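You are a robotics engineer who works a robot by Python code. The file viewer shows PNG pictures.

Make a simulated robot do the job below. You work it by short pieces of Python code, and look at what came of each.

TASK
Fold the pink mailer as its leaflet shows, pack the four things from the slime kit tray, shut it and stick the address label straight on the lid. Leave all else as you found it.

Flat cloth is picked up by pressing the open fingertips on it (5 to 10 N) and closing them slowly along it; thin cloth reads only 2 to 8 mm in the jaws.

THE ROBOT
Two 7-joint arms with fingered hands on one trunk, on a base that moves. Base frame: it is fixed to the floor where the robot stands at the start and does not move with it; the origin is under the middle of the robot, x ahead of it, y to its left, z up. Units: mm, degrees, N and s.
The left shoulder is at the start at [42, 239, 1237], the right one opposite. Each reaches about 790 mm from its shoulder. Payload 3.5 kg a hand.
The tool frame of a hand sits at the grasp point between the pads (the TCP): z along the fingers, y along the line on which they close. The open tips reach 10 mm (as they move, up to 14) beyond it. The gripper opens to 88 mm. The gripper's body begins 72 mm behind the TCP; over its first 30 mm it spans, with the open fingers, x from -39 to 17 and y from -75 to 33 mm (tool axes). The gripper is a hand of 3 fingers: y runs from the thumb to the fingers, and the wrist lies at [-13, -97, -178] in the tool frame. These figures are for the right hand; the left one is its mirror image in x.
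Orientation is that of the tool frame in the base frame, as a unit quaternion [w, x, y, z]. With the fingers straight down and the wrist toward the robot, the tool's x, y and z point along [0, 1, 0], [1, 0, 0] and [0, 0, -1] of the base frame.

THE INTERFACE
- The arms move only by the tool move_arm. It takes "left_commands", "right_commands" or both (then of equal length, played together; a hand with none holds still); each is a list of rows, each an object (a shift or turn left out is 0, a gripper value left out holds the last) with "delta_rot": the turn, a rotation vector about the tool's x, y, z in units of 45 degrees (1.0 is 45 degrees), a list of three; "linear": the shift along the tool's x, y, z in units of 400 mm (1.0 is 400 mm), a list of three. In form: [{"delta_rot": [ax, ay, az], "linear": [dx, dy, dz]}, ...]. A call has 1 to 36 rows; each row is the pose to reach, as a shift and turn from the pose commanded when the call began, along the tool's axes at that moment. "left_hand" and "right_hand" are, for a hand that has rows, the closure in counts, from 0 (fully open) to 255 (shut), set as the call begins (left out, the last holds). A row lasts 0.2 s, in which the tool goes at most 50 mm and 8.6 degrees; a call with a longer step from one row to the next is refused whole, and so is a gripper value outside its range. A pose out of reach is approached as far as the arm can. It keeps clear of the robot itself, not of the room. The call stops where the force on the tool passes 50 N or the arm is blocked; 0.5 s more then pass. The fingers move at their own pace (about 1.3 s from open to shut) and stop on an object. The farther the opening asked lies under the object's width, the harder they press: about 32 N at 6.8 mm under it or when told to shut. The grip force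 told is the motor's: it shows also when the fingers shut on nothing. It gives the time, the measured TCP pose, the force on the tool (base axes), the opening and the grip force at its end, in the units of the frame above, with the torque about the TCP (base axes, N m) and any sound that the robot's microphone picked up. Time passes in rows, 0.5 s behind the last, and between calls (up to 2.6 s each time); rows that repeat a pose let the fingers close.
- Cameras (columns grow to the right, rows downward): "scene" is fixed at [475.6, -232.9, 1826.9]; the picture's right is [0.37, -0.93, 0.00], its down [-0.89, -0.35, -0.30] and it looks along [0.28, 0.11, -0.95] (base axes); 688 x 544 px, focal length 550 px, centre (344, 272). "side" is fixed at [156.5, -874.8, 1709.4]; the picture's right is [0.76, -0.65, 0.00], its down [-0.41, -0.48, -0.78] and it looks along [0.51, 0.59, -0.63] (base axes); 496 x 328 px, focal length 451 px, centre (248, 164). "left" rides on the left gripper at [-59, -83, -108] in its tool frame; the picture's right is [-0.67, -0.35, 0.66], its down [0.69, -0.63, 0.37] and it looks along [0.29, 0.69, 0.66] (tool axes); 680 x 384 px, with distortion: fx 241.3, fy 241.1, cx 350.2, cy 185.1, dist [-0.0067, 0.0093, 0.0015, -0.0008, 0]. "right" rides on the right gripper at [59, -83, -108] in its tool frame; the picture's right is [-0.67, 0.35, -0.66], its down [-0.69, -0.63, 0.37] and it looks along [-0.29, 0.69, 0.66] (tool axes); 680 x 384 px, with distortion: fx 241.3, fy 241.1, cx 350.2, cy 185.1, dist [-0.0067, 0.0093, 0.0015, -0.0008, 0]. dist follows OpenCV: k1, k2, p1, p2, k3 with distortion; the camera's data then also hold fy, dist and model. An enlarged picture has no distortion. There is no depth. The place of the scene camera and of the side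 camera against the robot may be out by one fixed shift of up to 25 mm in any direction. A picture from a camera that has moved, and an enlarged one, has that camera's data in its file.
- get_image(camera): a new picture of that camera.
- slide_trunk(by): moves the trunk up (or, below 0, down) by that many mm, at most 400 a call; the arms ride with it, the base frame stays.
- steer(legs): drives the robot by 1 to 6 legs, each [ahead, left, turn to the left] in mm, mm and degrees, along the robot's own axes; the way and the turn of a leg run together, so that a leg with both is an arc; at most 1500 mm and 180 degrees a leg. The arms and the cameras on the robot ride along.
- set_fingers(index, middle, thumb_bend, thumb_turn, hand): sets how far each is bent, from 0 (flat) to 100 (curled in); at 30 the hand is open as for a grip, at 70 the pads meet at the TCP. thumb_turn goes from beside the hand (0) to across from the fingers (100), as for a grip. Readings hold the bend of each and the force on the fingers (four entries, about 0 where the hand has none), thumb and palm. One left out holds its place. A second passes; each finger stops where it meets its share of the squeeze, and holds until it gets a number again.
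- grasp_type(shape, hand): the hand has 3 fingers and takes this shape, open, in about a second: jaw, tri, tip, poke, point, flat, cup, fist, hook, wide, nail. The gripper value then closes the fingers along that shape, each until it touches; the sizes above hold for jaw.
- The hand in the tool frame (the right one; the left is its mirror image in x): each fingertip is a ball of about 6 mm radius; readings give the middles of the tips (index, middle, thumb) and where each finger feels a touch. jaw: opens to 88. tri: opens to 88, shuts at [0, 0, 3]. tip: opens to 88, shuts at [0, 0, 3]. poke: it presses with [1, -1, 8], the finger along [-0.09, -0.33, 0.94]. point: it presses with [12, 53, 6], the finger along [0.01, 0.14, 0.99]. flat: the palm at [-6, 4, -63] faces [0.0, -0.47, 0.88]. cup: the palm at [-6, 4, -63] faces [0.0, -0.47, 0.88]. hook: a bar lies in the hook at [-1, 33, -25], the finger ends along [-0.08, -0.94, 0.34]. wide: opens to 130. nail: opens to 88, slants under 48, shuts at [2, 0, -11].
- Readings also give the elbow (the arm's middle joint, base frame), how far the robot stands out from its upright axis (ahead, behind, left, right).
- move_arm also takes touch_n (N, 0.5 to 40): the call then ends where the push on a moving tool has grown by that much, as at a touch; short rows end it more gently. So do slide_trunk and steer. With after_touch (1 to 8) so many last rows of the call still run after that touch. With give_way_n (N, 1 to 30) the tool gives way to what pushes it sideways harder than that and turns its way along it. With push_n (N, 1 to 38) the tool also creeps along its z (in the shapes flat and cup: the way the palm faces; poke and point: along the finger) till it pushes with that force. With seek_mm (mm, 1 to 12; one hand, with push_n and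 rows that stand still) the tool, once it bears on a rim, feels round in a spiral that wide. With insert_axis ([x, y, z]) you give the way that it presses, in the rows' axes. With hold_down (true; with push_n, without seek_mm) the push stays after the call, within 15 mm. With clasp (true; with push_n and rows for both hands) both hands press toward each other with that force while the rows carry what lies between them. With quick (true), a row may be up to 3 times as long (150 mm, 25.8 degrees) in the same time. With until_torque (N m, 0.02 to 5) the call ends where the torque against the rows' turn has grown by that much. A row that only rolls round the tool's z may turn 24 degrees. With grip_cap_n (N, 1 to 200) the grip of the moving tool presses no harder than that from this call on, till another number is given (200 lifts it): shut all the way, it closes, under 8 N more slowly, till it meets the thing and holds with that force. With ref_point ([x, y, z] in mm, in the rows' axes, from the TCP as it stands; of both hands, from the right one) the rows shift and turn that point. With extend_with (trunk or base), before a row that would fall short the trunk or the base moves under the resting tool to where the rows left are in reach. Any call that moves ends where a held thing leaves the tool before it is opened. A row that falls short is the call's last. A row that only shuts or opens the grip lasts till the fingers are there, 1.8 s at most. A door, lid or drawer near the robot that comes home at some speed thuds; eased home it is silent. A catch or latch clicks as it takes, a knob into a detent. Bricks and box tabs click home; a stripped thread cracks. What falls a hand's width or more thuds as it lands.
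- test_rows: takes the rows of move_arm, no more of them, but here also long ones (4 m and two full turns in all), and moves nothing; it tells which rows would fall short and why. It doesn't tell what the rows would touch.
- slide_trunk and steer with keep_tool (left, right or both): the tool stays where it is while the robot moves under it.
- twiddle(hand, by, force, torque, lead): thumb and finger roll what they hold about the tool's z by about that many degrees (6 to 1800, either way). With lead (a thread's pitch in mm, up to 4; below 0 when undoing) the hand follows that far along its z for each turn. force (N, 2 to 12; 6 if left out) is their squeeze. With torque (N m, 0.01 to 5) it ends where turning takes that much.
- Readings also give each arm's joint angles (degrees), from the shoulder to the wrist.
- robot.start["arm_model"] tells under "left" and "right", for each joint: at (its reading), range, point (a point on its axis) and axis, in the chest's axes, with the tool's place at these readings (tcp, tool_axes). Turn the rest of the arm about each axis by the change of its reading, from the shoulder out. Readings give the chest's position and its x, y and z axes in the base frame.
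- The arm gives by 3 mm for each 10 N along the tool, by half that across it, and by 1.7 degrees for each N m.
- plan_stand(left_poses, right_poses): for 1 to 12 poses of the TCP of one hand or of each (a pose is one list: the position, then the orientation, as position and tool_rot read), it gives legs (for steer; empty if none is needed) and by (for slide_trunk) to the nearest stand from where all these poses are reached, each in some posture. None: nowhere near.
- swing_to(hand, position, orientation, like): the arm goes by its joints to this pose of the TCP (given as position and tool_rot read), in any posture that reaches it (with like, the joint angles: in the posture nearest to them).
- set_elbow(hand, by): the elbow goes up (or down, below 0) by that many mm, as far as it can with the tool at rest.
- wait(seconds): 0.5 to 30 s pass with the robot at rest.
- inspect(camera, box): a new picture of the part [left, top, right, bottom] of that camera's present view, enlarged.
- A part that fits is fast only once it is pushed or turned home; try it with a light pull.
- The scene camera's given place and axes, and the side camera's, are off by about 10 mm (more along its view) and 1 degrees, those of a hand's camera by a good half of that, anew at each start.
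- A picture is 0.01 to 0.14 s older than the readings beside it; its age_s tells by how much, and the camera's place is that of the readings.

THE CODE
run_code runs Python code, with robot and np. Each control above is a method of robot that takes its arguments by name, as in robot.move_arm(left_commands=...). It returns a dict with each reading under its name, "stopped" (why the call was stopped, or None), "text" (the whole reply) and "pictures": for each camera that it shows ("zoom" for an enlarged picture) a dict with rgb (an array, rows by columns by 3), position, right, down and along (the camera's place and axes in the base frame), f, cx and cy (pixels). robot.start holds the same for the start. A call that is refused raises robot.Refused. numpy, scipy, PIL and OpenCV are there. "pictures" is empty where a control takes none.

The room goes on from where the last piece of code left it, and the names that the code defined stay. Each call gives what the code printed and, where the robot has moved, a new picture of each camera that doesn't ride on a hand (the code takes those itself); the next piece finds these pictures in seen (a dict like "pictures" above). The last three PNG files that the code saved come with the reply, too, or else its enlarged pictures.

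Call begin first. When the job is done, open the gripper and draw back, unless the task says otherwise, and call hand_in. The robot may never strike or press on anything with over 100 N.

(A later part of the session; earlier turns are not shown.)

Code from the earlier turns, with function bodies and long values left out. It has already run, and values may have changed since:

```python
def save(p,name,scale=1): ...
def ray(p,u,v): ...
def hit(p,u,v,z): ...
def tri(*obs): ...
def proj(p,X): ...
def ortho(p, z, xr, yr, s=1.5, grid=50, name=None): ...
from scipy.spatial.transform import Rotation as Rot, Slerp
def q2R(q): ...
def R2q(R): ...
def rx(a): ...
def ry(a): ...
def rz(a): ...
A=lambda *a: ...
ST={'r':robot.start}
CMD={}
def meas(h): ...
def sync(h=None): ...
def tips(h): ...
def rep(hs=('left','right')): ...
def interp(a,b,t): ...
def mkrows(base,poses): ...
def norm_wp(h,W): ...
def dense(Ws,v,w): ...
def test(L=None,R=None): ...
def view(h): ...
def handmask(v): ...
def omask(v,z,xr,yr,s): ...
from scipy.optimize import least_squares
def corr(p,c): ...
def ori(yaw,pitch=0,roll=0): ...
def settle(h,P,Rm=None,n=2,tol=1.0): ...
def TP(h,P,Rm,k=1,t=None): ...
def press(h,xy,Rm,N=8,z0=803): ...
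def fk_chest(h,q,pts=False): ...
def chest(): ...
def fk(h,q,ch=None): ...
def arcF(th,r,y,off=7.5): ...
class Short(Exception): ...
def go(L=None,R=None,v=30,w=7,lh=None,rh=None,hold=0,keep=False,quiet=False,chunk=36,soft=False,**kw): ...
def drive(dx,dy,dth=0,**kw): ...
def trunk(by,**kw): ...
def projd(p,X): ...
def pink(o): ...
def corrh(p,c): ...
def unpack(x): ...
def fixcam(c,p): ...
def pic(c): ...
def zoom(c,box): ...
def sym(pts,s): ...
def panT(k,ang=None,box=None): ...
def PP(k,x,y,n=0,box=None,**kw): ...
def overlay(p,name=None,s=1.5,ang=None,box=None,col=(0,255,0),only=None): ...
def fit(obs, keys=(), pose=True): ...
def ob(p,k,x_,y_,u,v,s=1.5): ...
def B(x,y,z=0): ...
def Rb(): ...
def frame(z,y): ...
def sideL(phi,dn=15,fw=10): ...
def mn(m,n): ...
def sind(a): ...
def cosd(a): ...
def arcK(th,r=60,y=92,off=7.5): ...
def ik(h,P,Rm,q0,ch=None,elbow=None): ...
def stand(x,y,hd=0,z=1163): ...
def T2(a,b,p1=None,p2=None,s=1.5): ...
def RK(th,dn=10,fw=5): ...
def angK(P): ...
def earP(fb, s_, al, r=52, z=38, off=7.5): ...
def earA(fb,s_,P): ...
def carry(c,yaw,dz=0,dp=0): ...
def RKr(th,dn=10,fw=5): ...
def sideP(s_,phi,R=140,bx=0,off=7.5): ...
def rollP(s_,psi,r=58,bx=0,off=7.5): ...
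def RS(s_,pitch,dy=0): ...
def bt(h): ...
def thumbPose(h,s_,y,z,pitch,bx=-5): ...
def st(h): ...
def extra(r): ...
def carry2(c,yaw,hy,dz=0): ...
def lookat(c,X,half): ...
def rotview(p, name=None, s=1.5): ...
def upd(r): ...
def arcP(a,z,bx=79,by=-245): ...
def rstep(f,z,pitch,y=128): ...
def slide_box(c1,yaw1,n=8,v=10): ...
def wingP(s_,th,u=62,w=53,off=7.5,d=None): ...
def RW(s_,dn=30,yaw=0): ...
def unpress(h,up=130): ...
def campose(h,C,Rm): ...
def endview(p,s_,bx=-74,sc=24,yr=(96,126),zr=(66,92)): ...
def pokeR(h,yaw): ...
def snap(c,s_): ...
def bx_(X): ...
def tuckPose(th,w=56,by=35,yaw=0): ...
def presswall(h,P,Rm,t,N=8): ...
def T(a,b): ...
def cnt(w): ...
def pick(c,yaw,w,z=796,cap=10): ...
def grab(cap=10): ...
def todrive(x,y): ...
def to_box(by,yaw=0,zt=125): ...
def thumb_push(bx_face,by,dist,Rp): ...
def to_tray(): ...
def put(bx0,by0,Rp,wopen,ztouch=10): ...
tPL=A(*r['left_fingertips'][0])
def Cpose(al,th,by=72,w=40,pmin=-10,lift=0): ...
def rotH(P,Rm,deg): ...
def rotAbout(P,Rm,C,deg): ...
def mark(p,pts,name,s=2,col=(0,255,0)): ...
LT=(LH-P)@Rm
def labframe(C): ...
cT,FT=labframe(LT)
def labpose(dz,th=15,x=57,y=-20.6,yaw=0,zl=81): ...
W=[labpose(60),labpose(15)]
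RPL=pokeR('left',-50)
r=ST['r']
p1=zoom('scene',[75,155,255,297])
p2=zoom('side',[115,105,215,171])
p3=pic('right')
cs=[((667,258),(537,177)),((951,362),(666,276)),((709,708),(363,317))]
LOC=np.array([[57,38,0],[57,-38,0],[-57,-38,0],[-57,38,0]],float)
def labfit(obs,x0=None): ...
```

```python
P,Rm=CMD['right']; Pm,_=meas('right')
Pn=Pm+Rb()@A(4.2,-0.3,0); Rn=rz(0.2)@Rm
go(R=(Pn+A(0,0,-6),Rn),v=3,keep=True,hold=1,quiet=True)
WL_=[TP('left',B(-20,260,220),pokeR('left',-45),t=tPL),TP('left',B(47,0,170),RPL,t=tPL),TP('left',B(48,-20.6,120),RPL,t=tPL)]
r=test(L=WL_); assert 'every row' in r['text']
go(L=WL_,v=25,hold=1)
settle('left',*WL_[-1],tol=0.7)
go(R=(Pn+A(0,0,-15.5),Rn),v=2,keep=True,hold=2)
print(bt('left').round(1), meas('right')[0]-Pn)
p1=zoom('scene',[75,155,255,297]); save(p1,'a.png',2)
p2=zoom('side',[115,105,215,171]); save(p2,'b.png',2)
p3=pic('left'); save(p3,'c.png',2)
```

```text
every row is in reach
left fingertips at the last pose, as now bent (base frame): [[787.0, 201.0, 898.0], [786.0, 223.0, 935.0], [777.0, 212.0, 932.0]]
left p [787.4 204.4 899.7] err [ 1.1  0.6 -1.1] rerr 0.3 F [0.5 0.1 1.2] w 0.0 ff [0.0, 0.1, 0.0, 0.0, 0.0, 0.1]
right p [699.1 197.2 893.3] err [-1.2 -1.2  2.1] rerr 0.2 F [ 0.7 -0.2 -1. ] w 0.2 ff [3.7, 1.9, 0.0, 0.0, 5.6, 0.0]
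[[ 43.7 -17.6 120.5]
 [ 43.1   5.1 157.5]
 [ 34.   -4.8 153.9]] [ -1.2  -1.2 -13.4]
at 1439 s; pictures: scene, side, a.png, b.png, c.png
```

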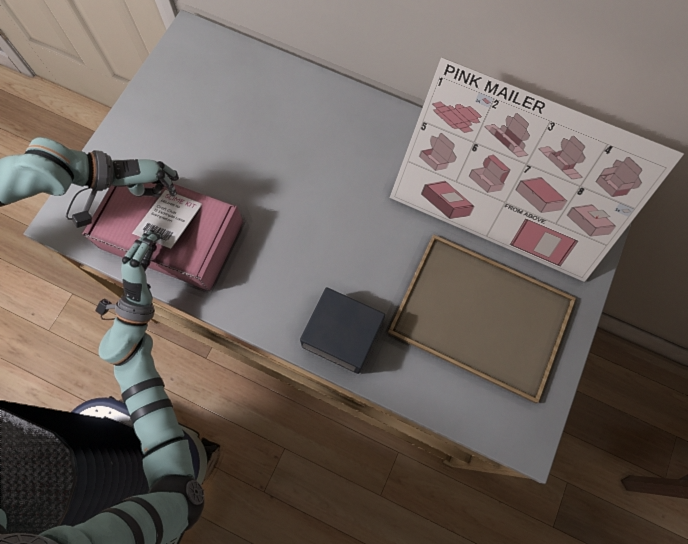

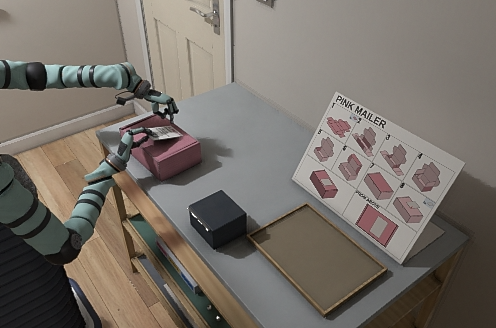

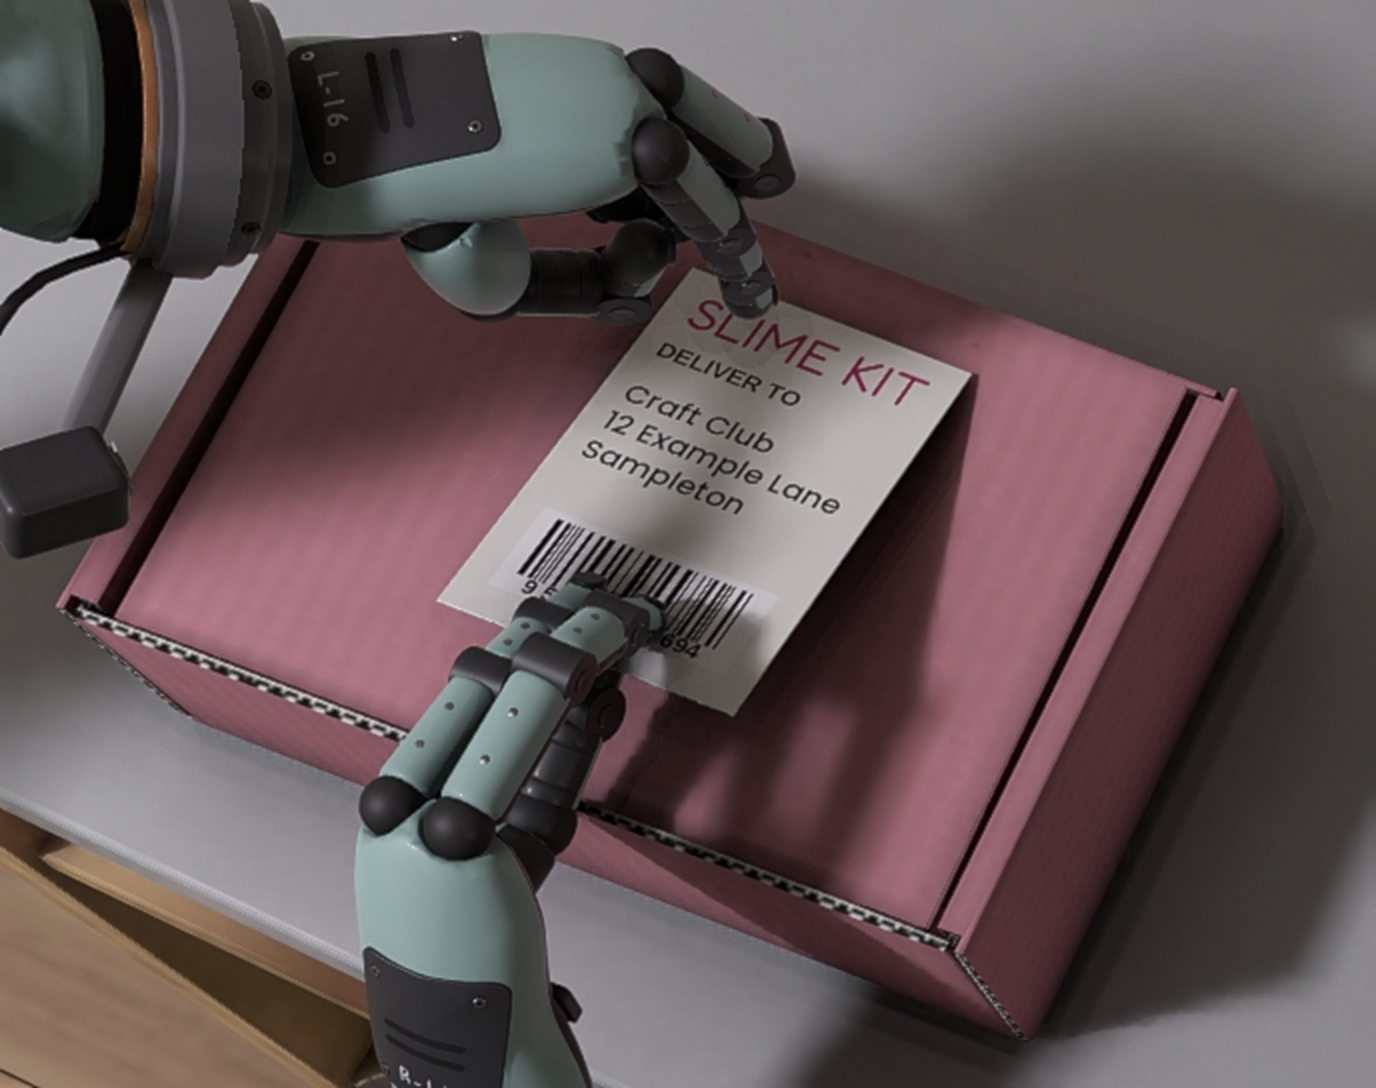

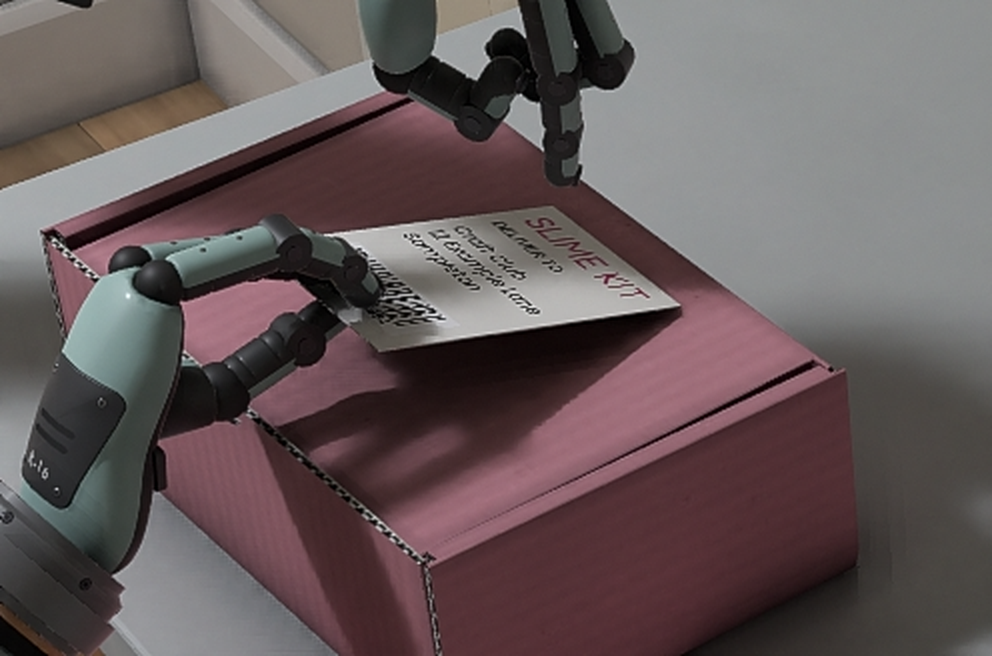

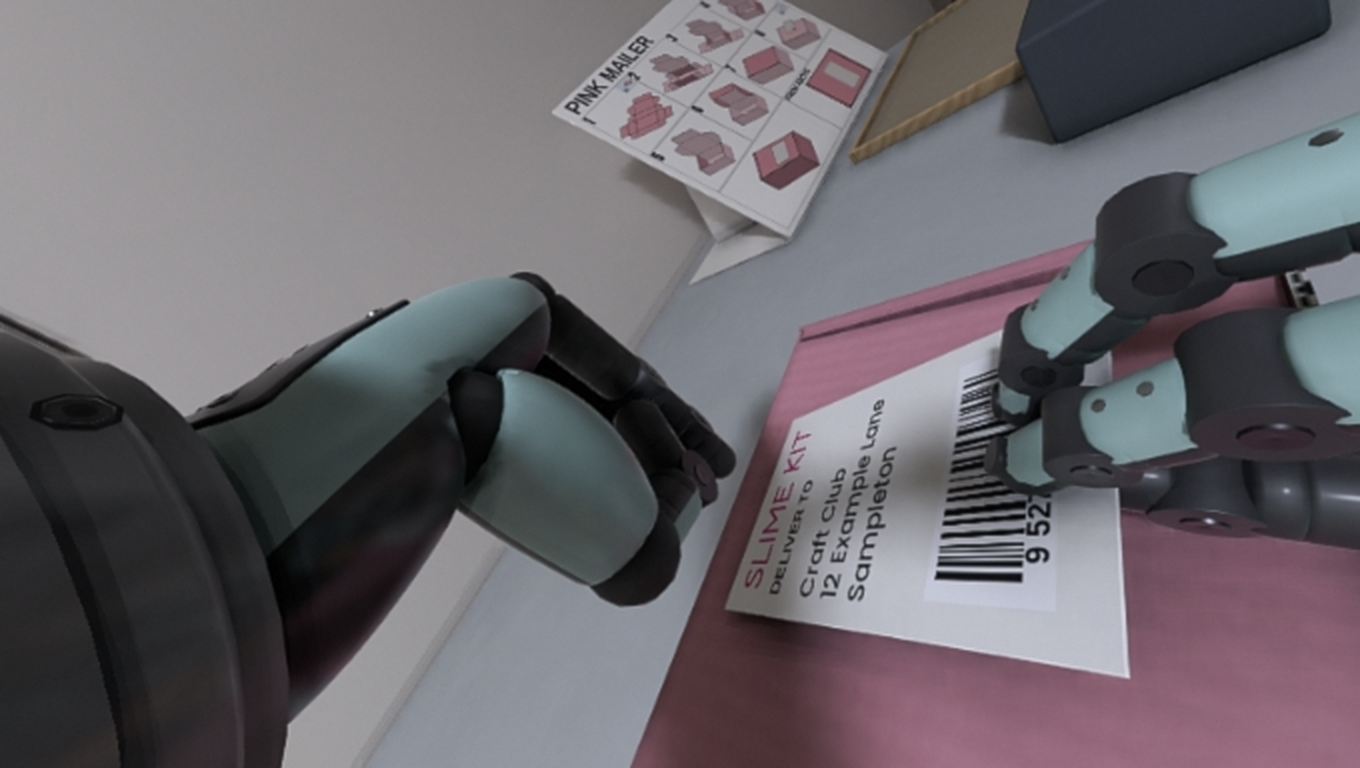

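```python
x=labfit([(p1,0,691/2,268/2),(p1,1,972/2,374/2),(p1,2,734/2,716/2),(p1,3,437/2,601/2),(p2,0,554/2,206/2),(p2,1,681/2,307/2),(p2,2,381/2,351/2)])
Fw=Rot.from_euler('ZYX',x[3:],degrees=True).as_matrix(); fm=x[:3]+Fw@A(57,0,0)
P,Rm=CMD['right']
d=Rb()@A(np.clip(57-fm[0]-1.0,-3,3),np.clip(-20.6-fm[1],-3,3),0)
print(d)
go(R=(P+d,Rm),v=2,keep=True,hold=1,quiet=True)
go(R=(P+d+A(0,0,-4.5),Rm),v=1.5,keep=True,hold=2)
print(np.array([ST['r']['left_fingertips'][0]]))
p1=zoom('scene',[75,155,255,297]); save(p1,'a.png',2)
p2=zoom('side',[115,105,215,171]); save(p2,'b.png',2)
p3=pic('left'); save(p3,'c.png',2)
```

```text
centre [  2.4 -20.4  98.3] yaw,tilt,roll [-0.3 16.5  0.4] far mid [ 57.1 -20.7  82.1] rms 0.57
[-1.1  0.1  0. ]
right p [698.9 197.9 885.8] err [-0.3 -0.6 -0.9] rerr 0.2 F [-0.3  1.  -0.4] w 0.2 ff [3.7, 1.8, 0.0, 0.0, 5.5, 0.1]
[[-2.5  1.8  3.3]]
at 1441 s; pictures: scene, side, a.png, b.png, c.png
```

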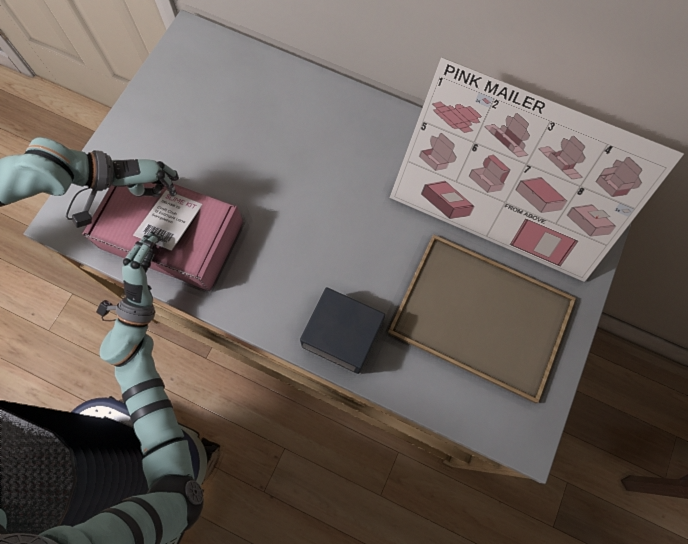

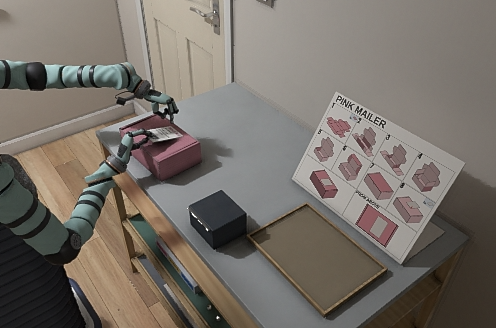

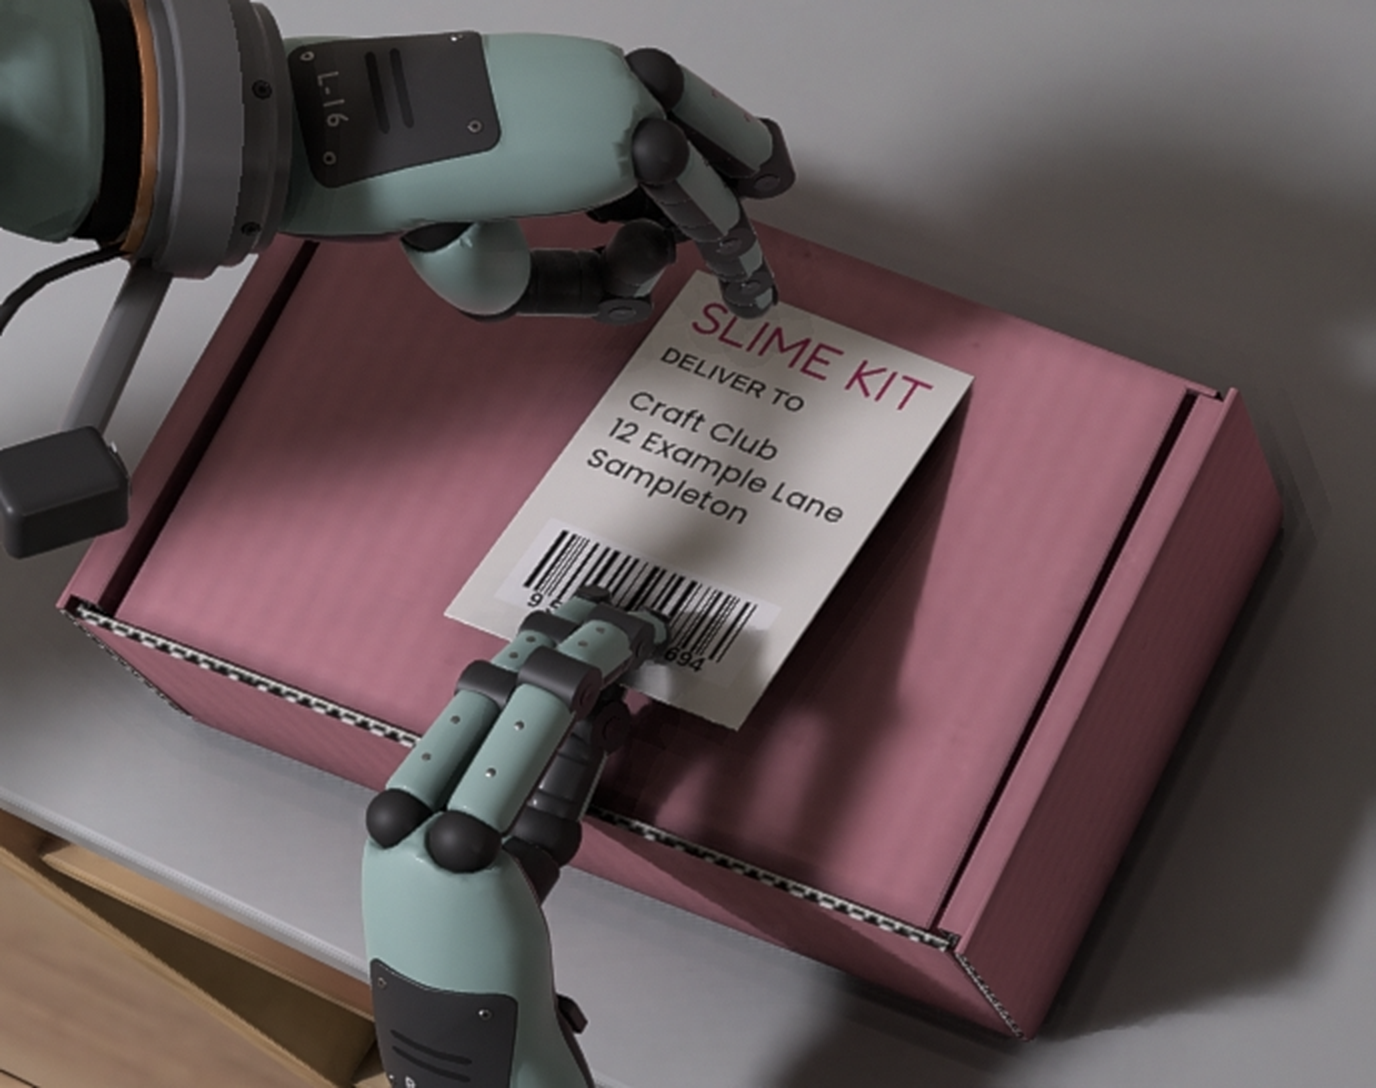

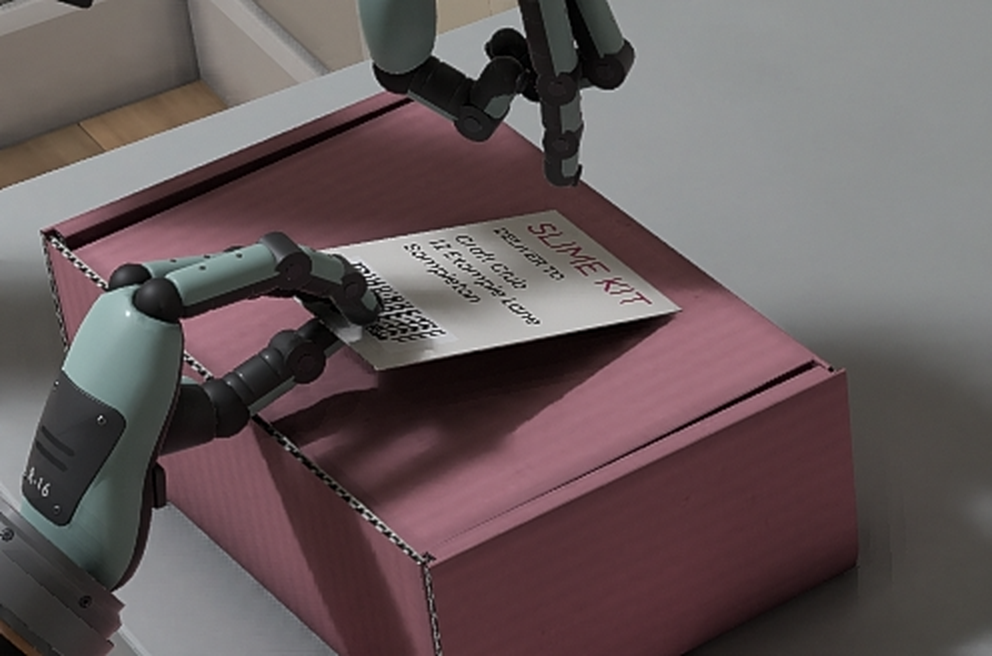

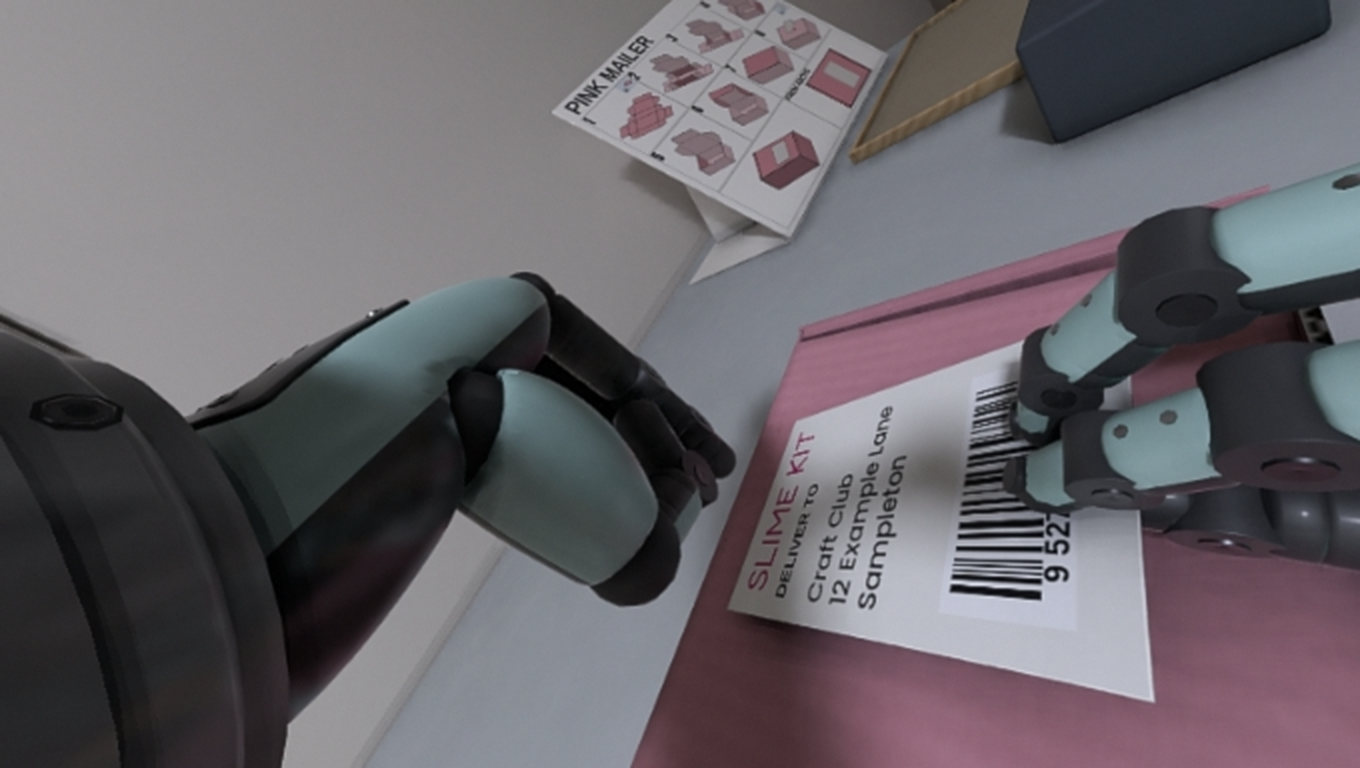

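```python
x=labfit([(p1,0,696/2,270/2),(p1,1,973/2,376/2),(p1,2,738/2,730/2),(p1,3,444/2,614/2),(p2,0,555/2,210/2),(p2,1,681/2,311/2),(p2,2,378/2,370/2)])
tl=A(-2,1.2,2.6)
go(L=TP('left',B(45,-20.6,99),RPL,t=tl),v=4,hold=1,quiet=True); settle('left',*TP('left',B(45,-20.6,99),RPL,t=tl),tol=0.7)
for z in np.arange(93,84,-1.0):
    r=go(L=TP('left',B(45,-20.6,z),RPL,t=tl),v=1.5,hold=1,keep=True,quiet=True,soft=True)
    f=r['left_finger forces'][0]; print(z,r['stopped'],f,r['left_contact_force'],bt('left')[0].round(1),r['right_finger forces'],r['right_contact_force'])
    if f>2.5 or r['stopped']: break
p1=zoom('scene',[75,155,255,297]); save(p1,'a.png',2)
p2=zoom('side',[115,105,215,171]); save(p2,'b.png',2)
p3=pic('left'); save(p3,'c.png',2)
```

```text
centre [  2.  -20.2  94. ] yaw,tilt,roll [-0.7 13.8  0.2] far mid [ 57.4 -20.8  80.4] rms 0.34
93.0 None 0.0 [0.3, 0.1, 0.0] [ 44.2 -22.1  92.1] [3.6, 1.9, 0.0, 0.0, 5.5, 0.1] [-0.2, -0.3, 0.6]
92.0 None 0.0 [-0.1, 0.4, 0.0] [ 44.3 -22.1  92.1] [3.7, 1.9, 0.0, 0.0, 5.4, 0.1] [0.2, -0.2, 0.0]
91.0 None 0.2 [0.5, -0.5, 0.0] [ 44.8 -21.2  89.2] [3.6, 2.0, 0.0, 0.0, 5.4, 0.0] [1.1, 0.8, 0.5]
90.0 None 1.9 [0.5, -1.0, 2.0] [ 44.3 -21.2  88.8] [3.6, 1.8, 0.0, 0.0, 5.6, 0.1] [-0.3, -0.1, 0.3]
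89.0 None 3.6 [-0.7, 0.4, 3.9] [ 45.7 -19.7  89.7] [3.5, 1.8, 0.0, 0.1, 5.6, 0.0] [0.2, 0.6, 0.3]
at 1447 s; pictures: scene, side, a.png, b.png, c.png
```

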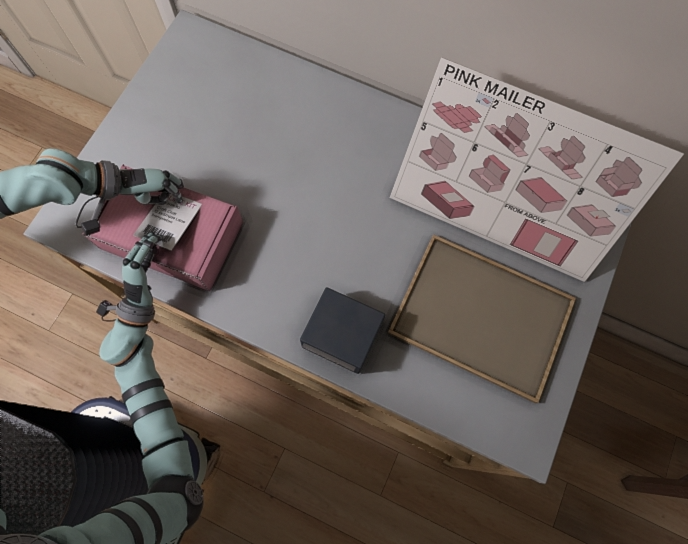

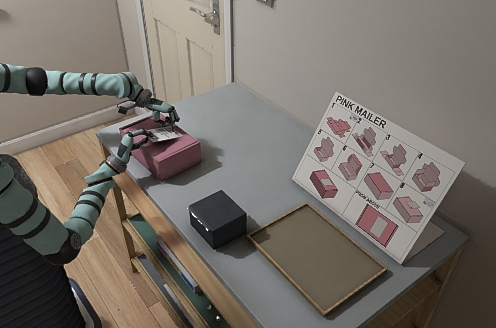

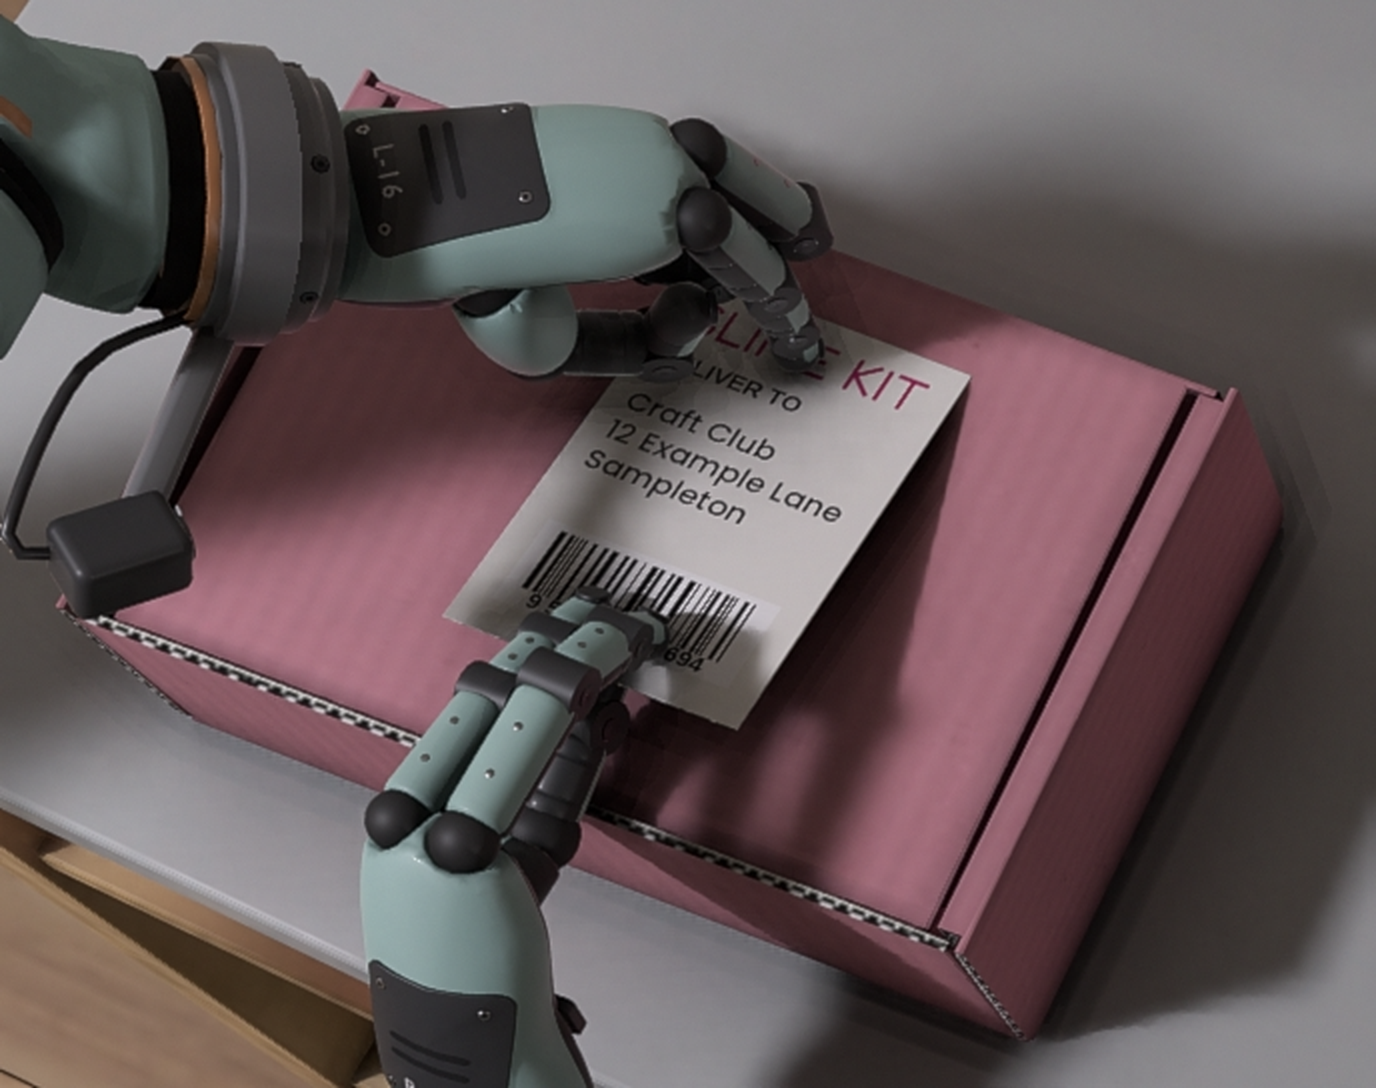

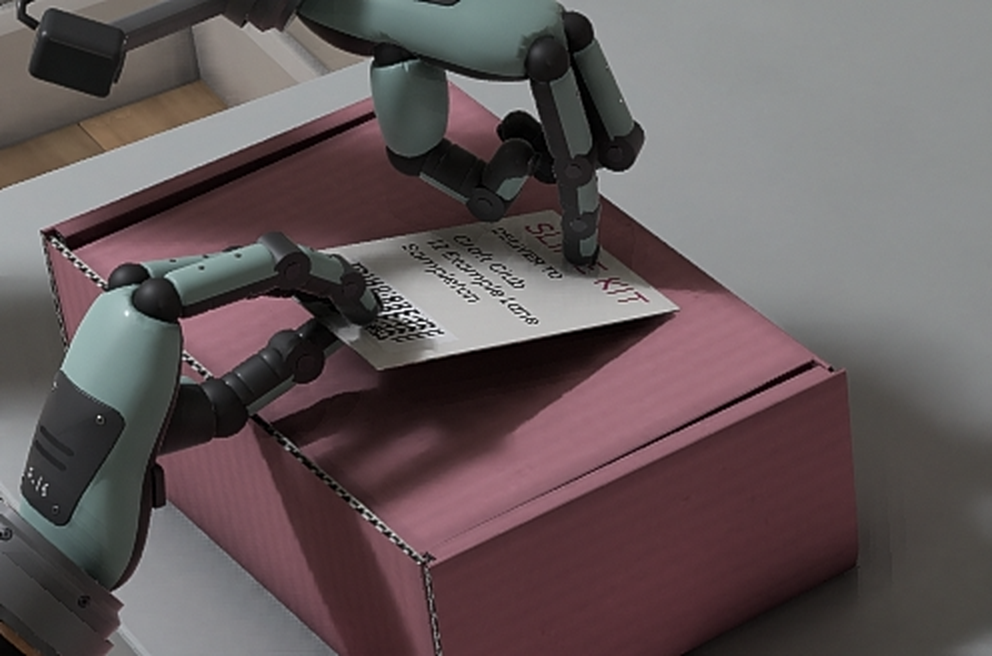

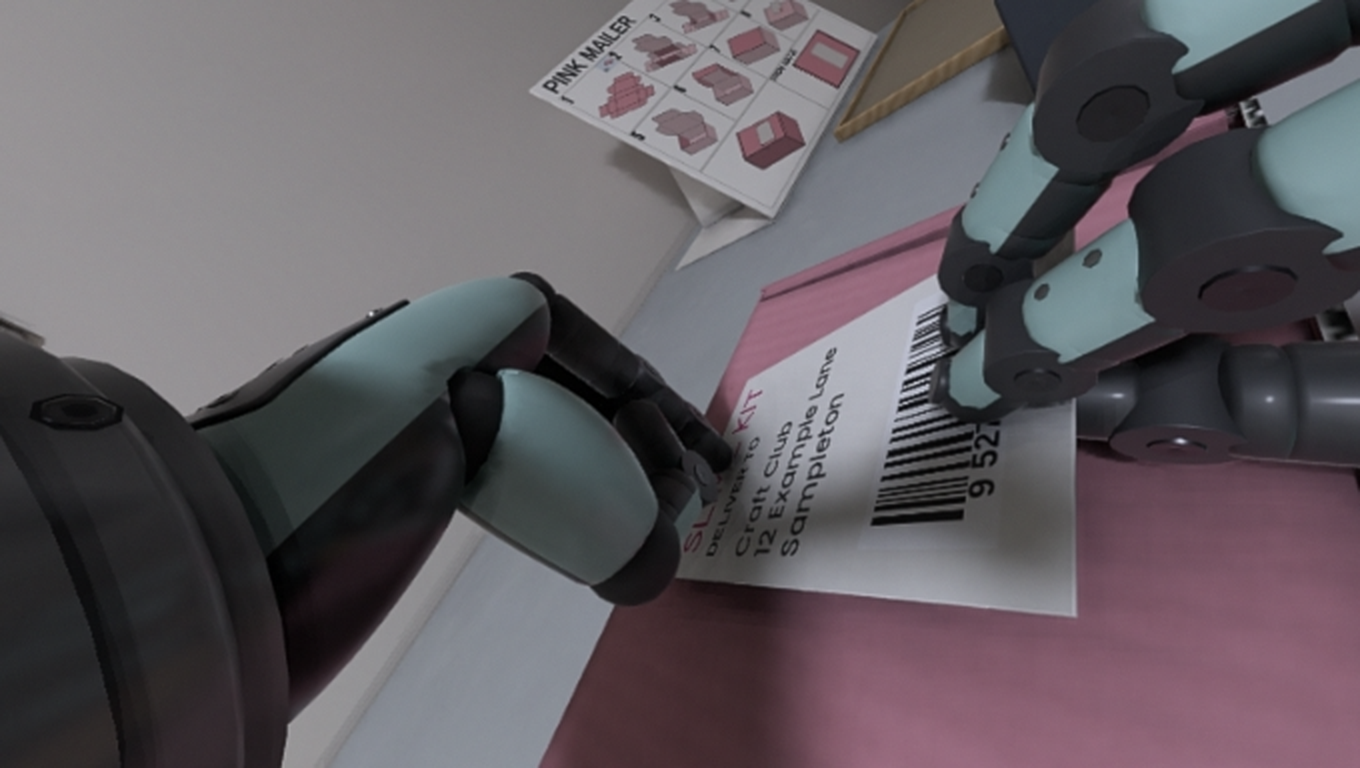

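```python
r=go(L=meas('left'),hold=3,push_n=3.5,hold_down=True,keep=True)
print(bt('left')[0].round(1))
r=upd(robot.set_fingers(index=58,middle=58,hand='right'))
print(r['stopped'],r['right_bend'],r['right_finger forces'],r['right_fingertips'],r['left_finger forces'],bt('left')[0].round(1))
p1=zoom('scene',[75,155,255,297]); save(p1,'a.png',2)
p2=zoom('side',[115,105,215,171]); save(p2,'b.png',2)
p3=pic('left'); save(p3,'c.png',2)
```

```text
left p [785.8 204.5 871.9] err [-0.4  1.9  1.4] rerr 0.1 F [1.  1.5 3.7] w 0.0 ff [3.7, 0.0, 0.0, 0.0, 0.0, 0.0]
[ 42.5 -17.4  89.7]
None [58.0, 59.0, 72.0, 100.0] [0.0, 0.1, 0.0, 0.0, 0.8, 0.0] [[4.1, 18.0, 4.5], [-8.7, 18.2, 4.3], [0.8, -5.4, 1.6]] [4.1, 0.1, 0.1, 0.1, 0.0, 0.0] [34.3 -9.8 92.5]
at 1450 s; pictures: scene, side, a.png, b.png, c.png
```

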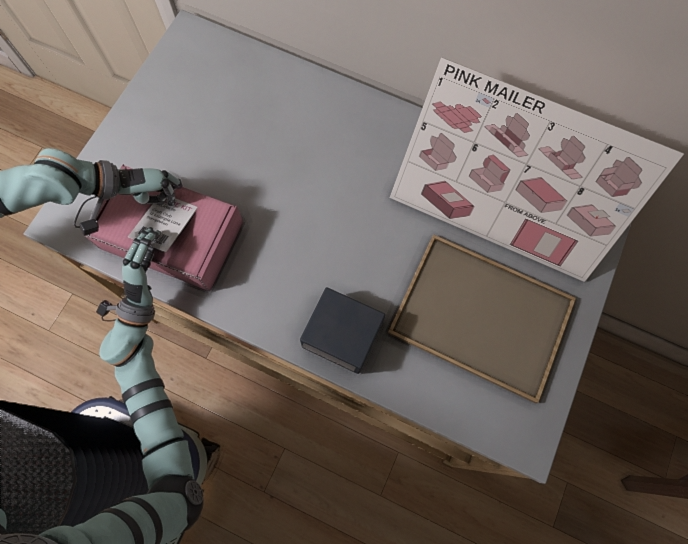

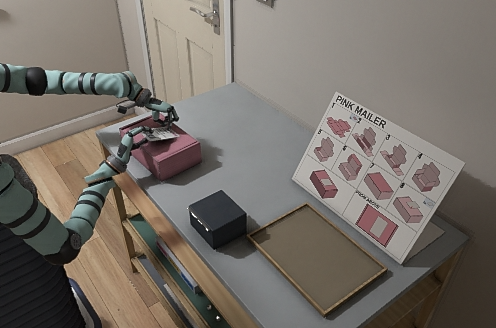

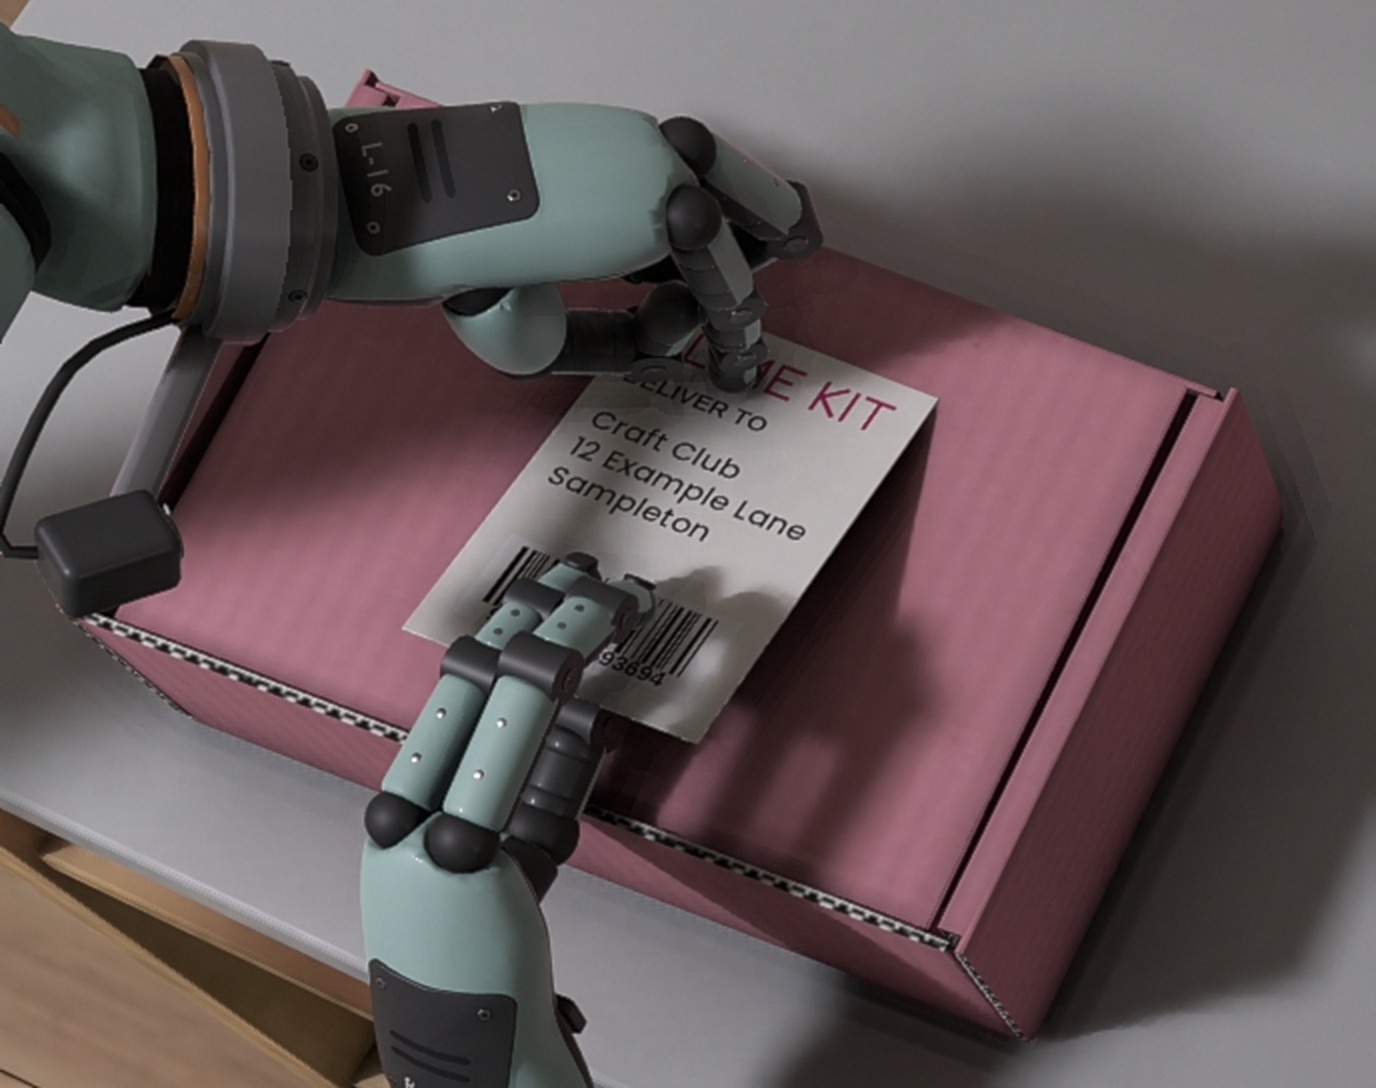

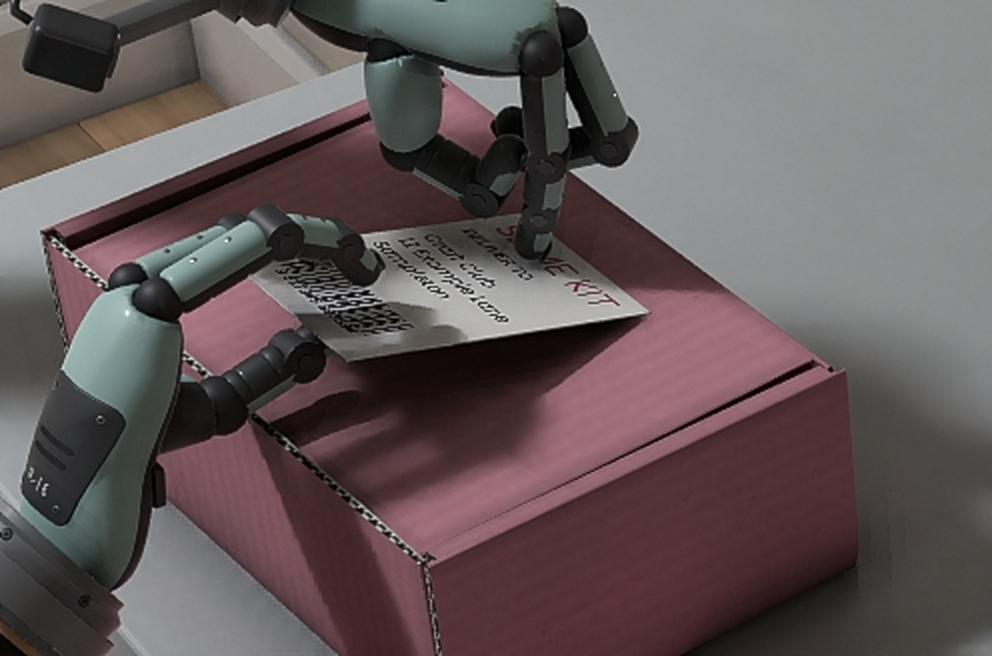

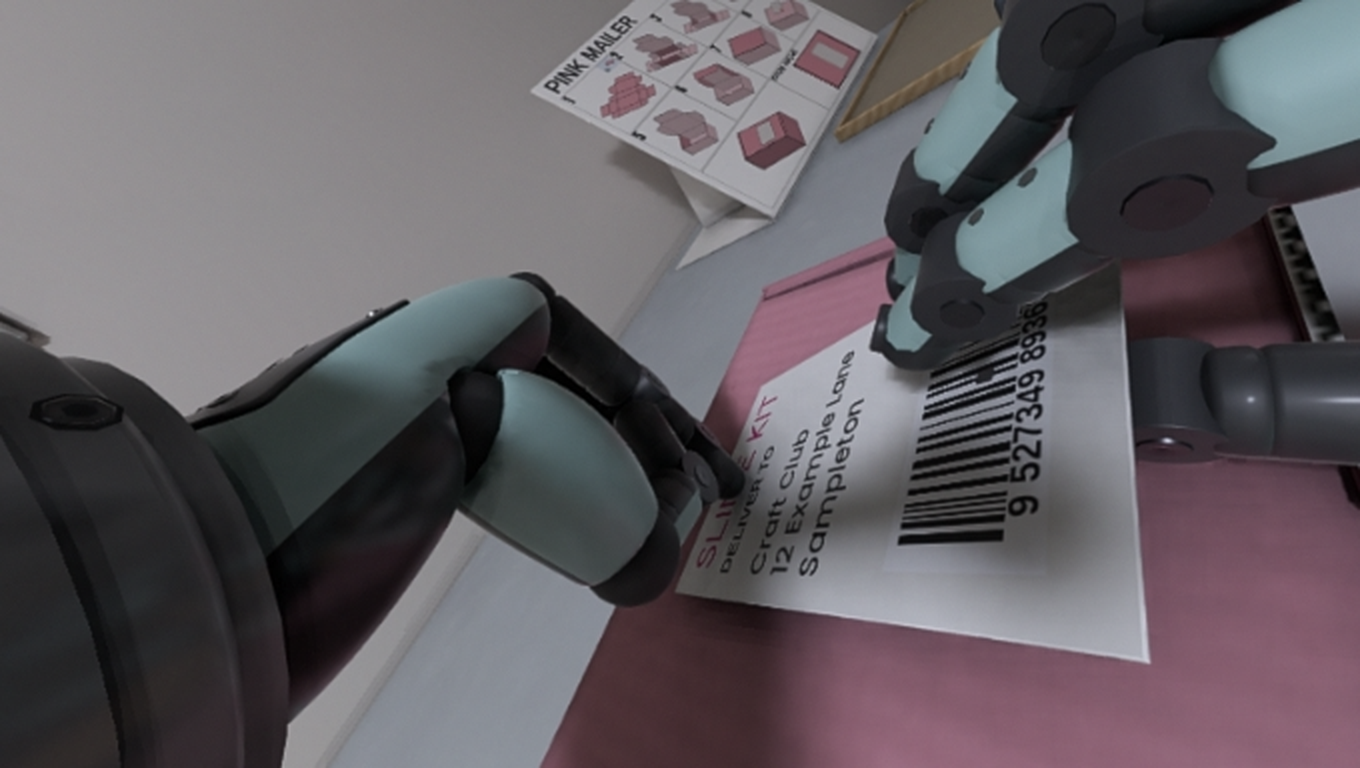

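```python
r=ST['r']; print(r['left_position'],r['left_fingertips'],r['left_bend'],r['left_touch'],r['left_contact_force'],r['left_torque'],r['right_touch'])
print(meas('left')[1].round(3),RPL.round(3))
x=labfit([(p1,1,937/2,399/2),(p1,2,696/2,743/2),(p1,3,402/2,629/2),(p2,1,650/2,313/2),(p2,2,346/2,361/2)])
print(r['text'])
```

```text
[785.8, 204.7, 872.4] [[-4.1, -8.8, -1.7], [7.9, -2.6, -38.6], [-4.8, -3.4, -34.2]] [75.0, 93.0, 100.0, 100.0] [[-6.1, -8.4, 5.0], None, None] [1.1, -1.6, 3.3] [0.03, 0.06, -0.02] [None, None, [0.6, 1.6, 3.3]]
[[ 0.8  0.6  0.1]
 [ 0.6 -0.7 -0.3]
 [-0.1  0.3 -0.9]] [[ 0.8  0.6  0.1]
 [ 0.6 -0.7 -0.3]
 [-0.1  0.3 -0.9]]
centre [ -6.2 -14.4  95.5] yaw,tilt,roll [-0.6 16.1 -0.4] far mid [ 48.6 -14.9  79.7] rms 0.19
time: 1450.0
left_position: [785.8, 204.7, 872.4]
left_tool_rot: [0.171, 0.923, 0.345, 0.016]
left_contact_force: [1.1, -1.6, 3.3]
left_mean force: [1.91, -0.91, 4.01]
left_still pressing with: 3.5
left_torque: [0.03, 0.06, -0.02]
left_gripper_width: 0.0
left_gripper_force: 0.0
left_shape: poke
left_bend: [75.0, 93.0, 100.0, 100.0]
left_finger forces: [4.1, 0.1, 0.1, 0.1, 0.0, 0.0]
left_fingertips: [[-4.1, -8.8, -1.7], [7.9, -2.6, -38.6], [-4.8, -3.4, -34.2]]
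left_touch: [[-6.1, -8.4, 5.0], -, -]
left_joint angles: [67.1, 21.5, -49.5, 67.4, 71.3, -43.7, 13.1]
left_elbow: [505.0, 541.1, 1007.7]
right_position: [698.7, 197.9, 886.0]
right_tool_rot: [0.462, 0.524, 0.544, 0.465]
right_contact_force: [0.0, 0.3, 0.6]
right_mean force: [-0.62, 0.14, -0.72]
right_torque: [0.0, 0.01, -0.02]
right_gripper_width: 8.9
right_gripper_force: 0.2
right_shape: fingers
right_bend: [58.0, 59.0, 72.0, 100.0]
right_finger forces: [0.0, 0.1, 0.0, 0.0, 0.8, 0.0]
right_fingertips: [[4.1, 18.0, 4.5], [-8.7, 18.2, 4.3], [0.8, -5.4, 1.6]]
right_touch: [-, -, [0.6, 1.6, 3.3]]
right_joint angles: [23.6, 17.9, -45.2, 90.5, -89.1, -63.5, 133.4]
right_elbow: [308.3, -24.7, 857.1]
trunk travel left (down, up): [-216.0, 238.0]
robot x, y, heading: [157.1, 280.9, -1.5]
stands out: [665.0, 247.0, 343.0, 377.0]
chest position: [173.7, 283.3, 1138.8]
chest axes: [[0.9878, -0.027, -0.1531], [0.0274, 0.9996, 0.0002], [0.1531, -0.0044, 0.9882]]
at 1450 s; pictures: none, as the robot has not moved
```

```python
sync('left'); sync('right')
P,Rm=meas('left')
go(L=(P+A(0,0,25),Rm),v=4,keep=True,soft=True,hold=1)
r=go(R=CMD['right'],rh=255,hold=10,keep=True,grip_cap_n=8,soft=True)
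r=ST['r']; print(r['right_fingertips'],r['right_bend'],r['right_touch'],r['left_fingertips'],r['left_bend'])
p1=zoom('scene',[75,155,255,297]); save(p1,'a.png',2)
p2=zoom('side',[115,105,215,171]); save(p2,'b.png',2)
p3=pic('left'); save(p3,'c.png',2)
```

```text
left p [783.4 205.3 896.6] err [-2.4  0.6 -0.8] rerr 0.1 F [-0.9  0.   0.6] w 0.0 ff [0.0, 0.0, 0.0, 0.0, 0.0, 0.0]
right p [698.8 198.  885.9] err [ 0.1  0.1 -0.1] rerr 0.2 F [0.1 0.7 0.4] w 0.0 ff [5.6, 2.3, 0.0, 0.0, 7.7, 0.0]
[[4.2, 5.2, 3.5], [-9.0, 6.4, 3.1], [-1.7, -3.2, 2.8]] [69.0, 69.0, 70.0, 100.0] [[4.4, 0.4, 3.9], [-9.6, 3.0, 3.2], [-0.3, 1.1, 2.4]] [[-1.8, -0.5, 2.6], [7.9, -2.6, -38.6], [-4.8, -3.4, -34.2]] [71.0, 93.0, 100.0, 100.0]
at 1454 s; pictures: scene, side, a.png, b.png, c.png
```

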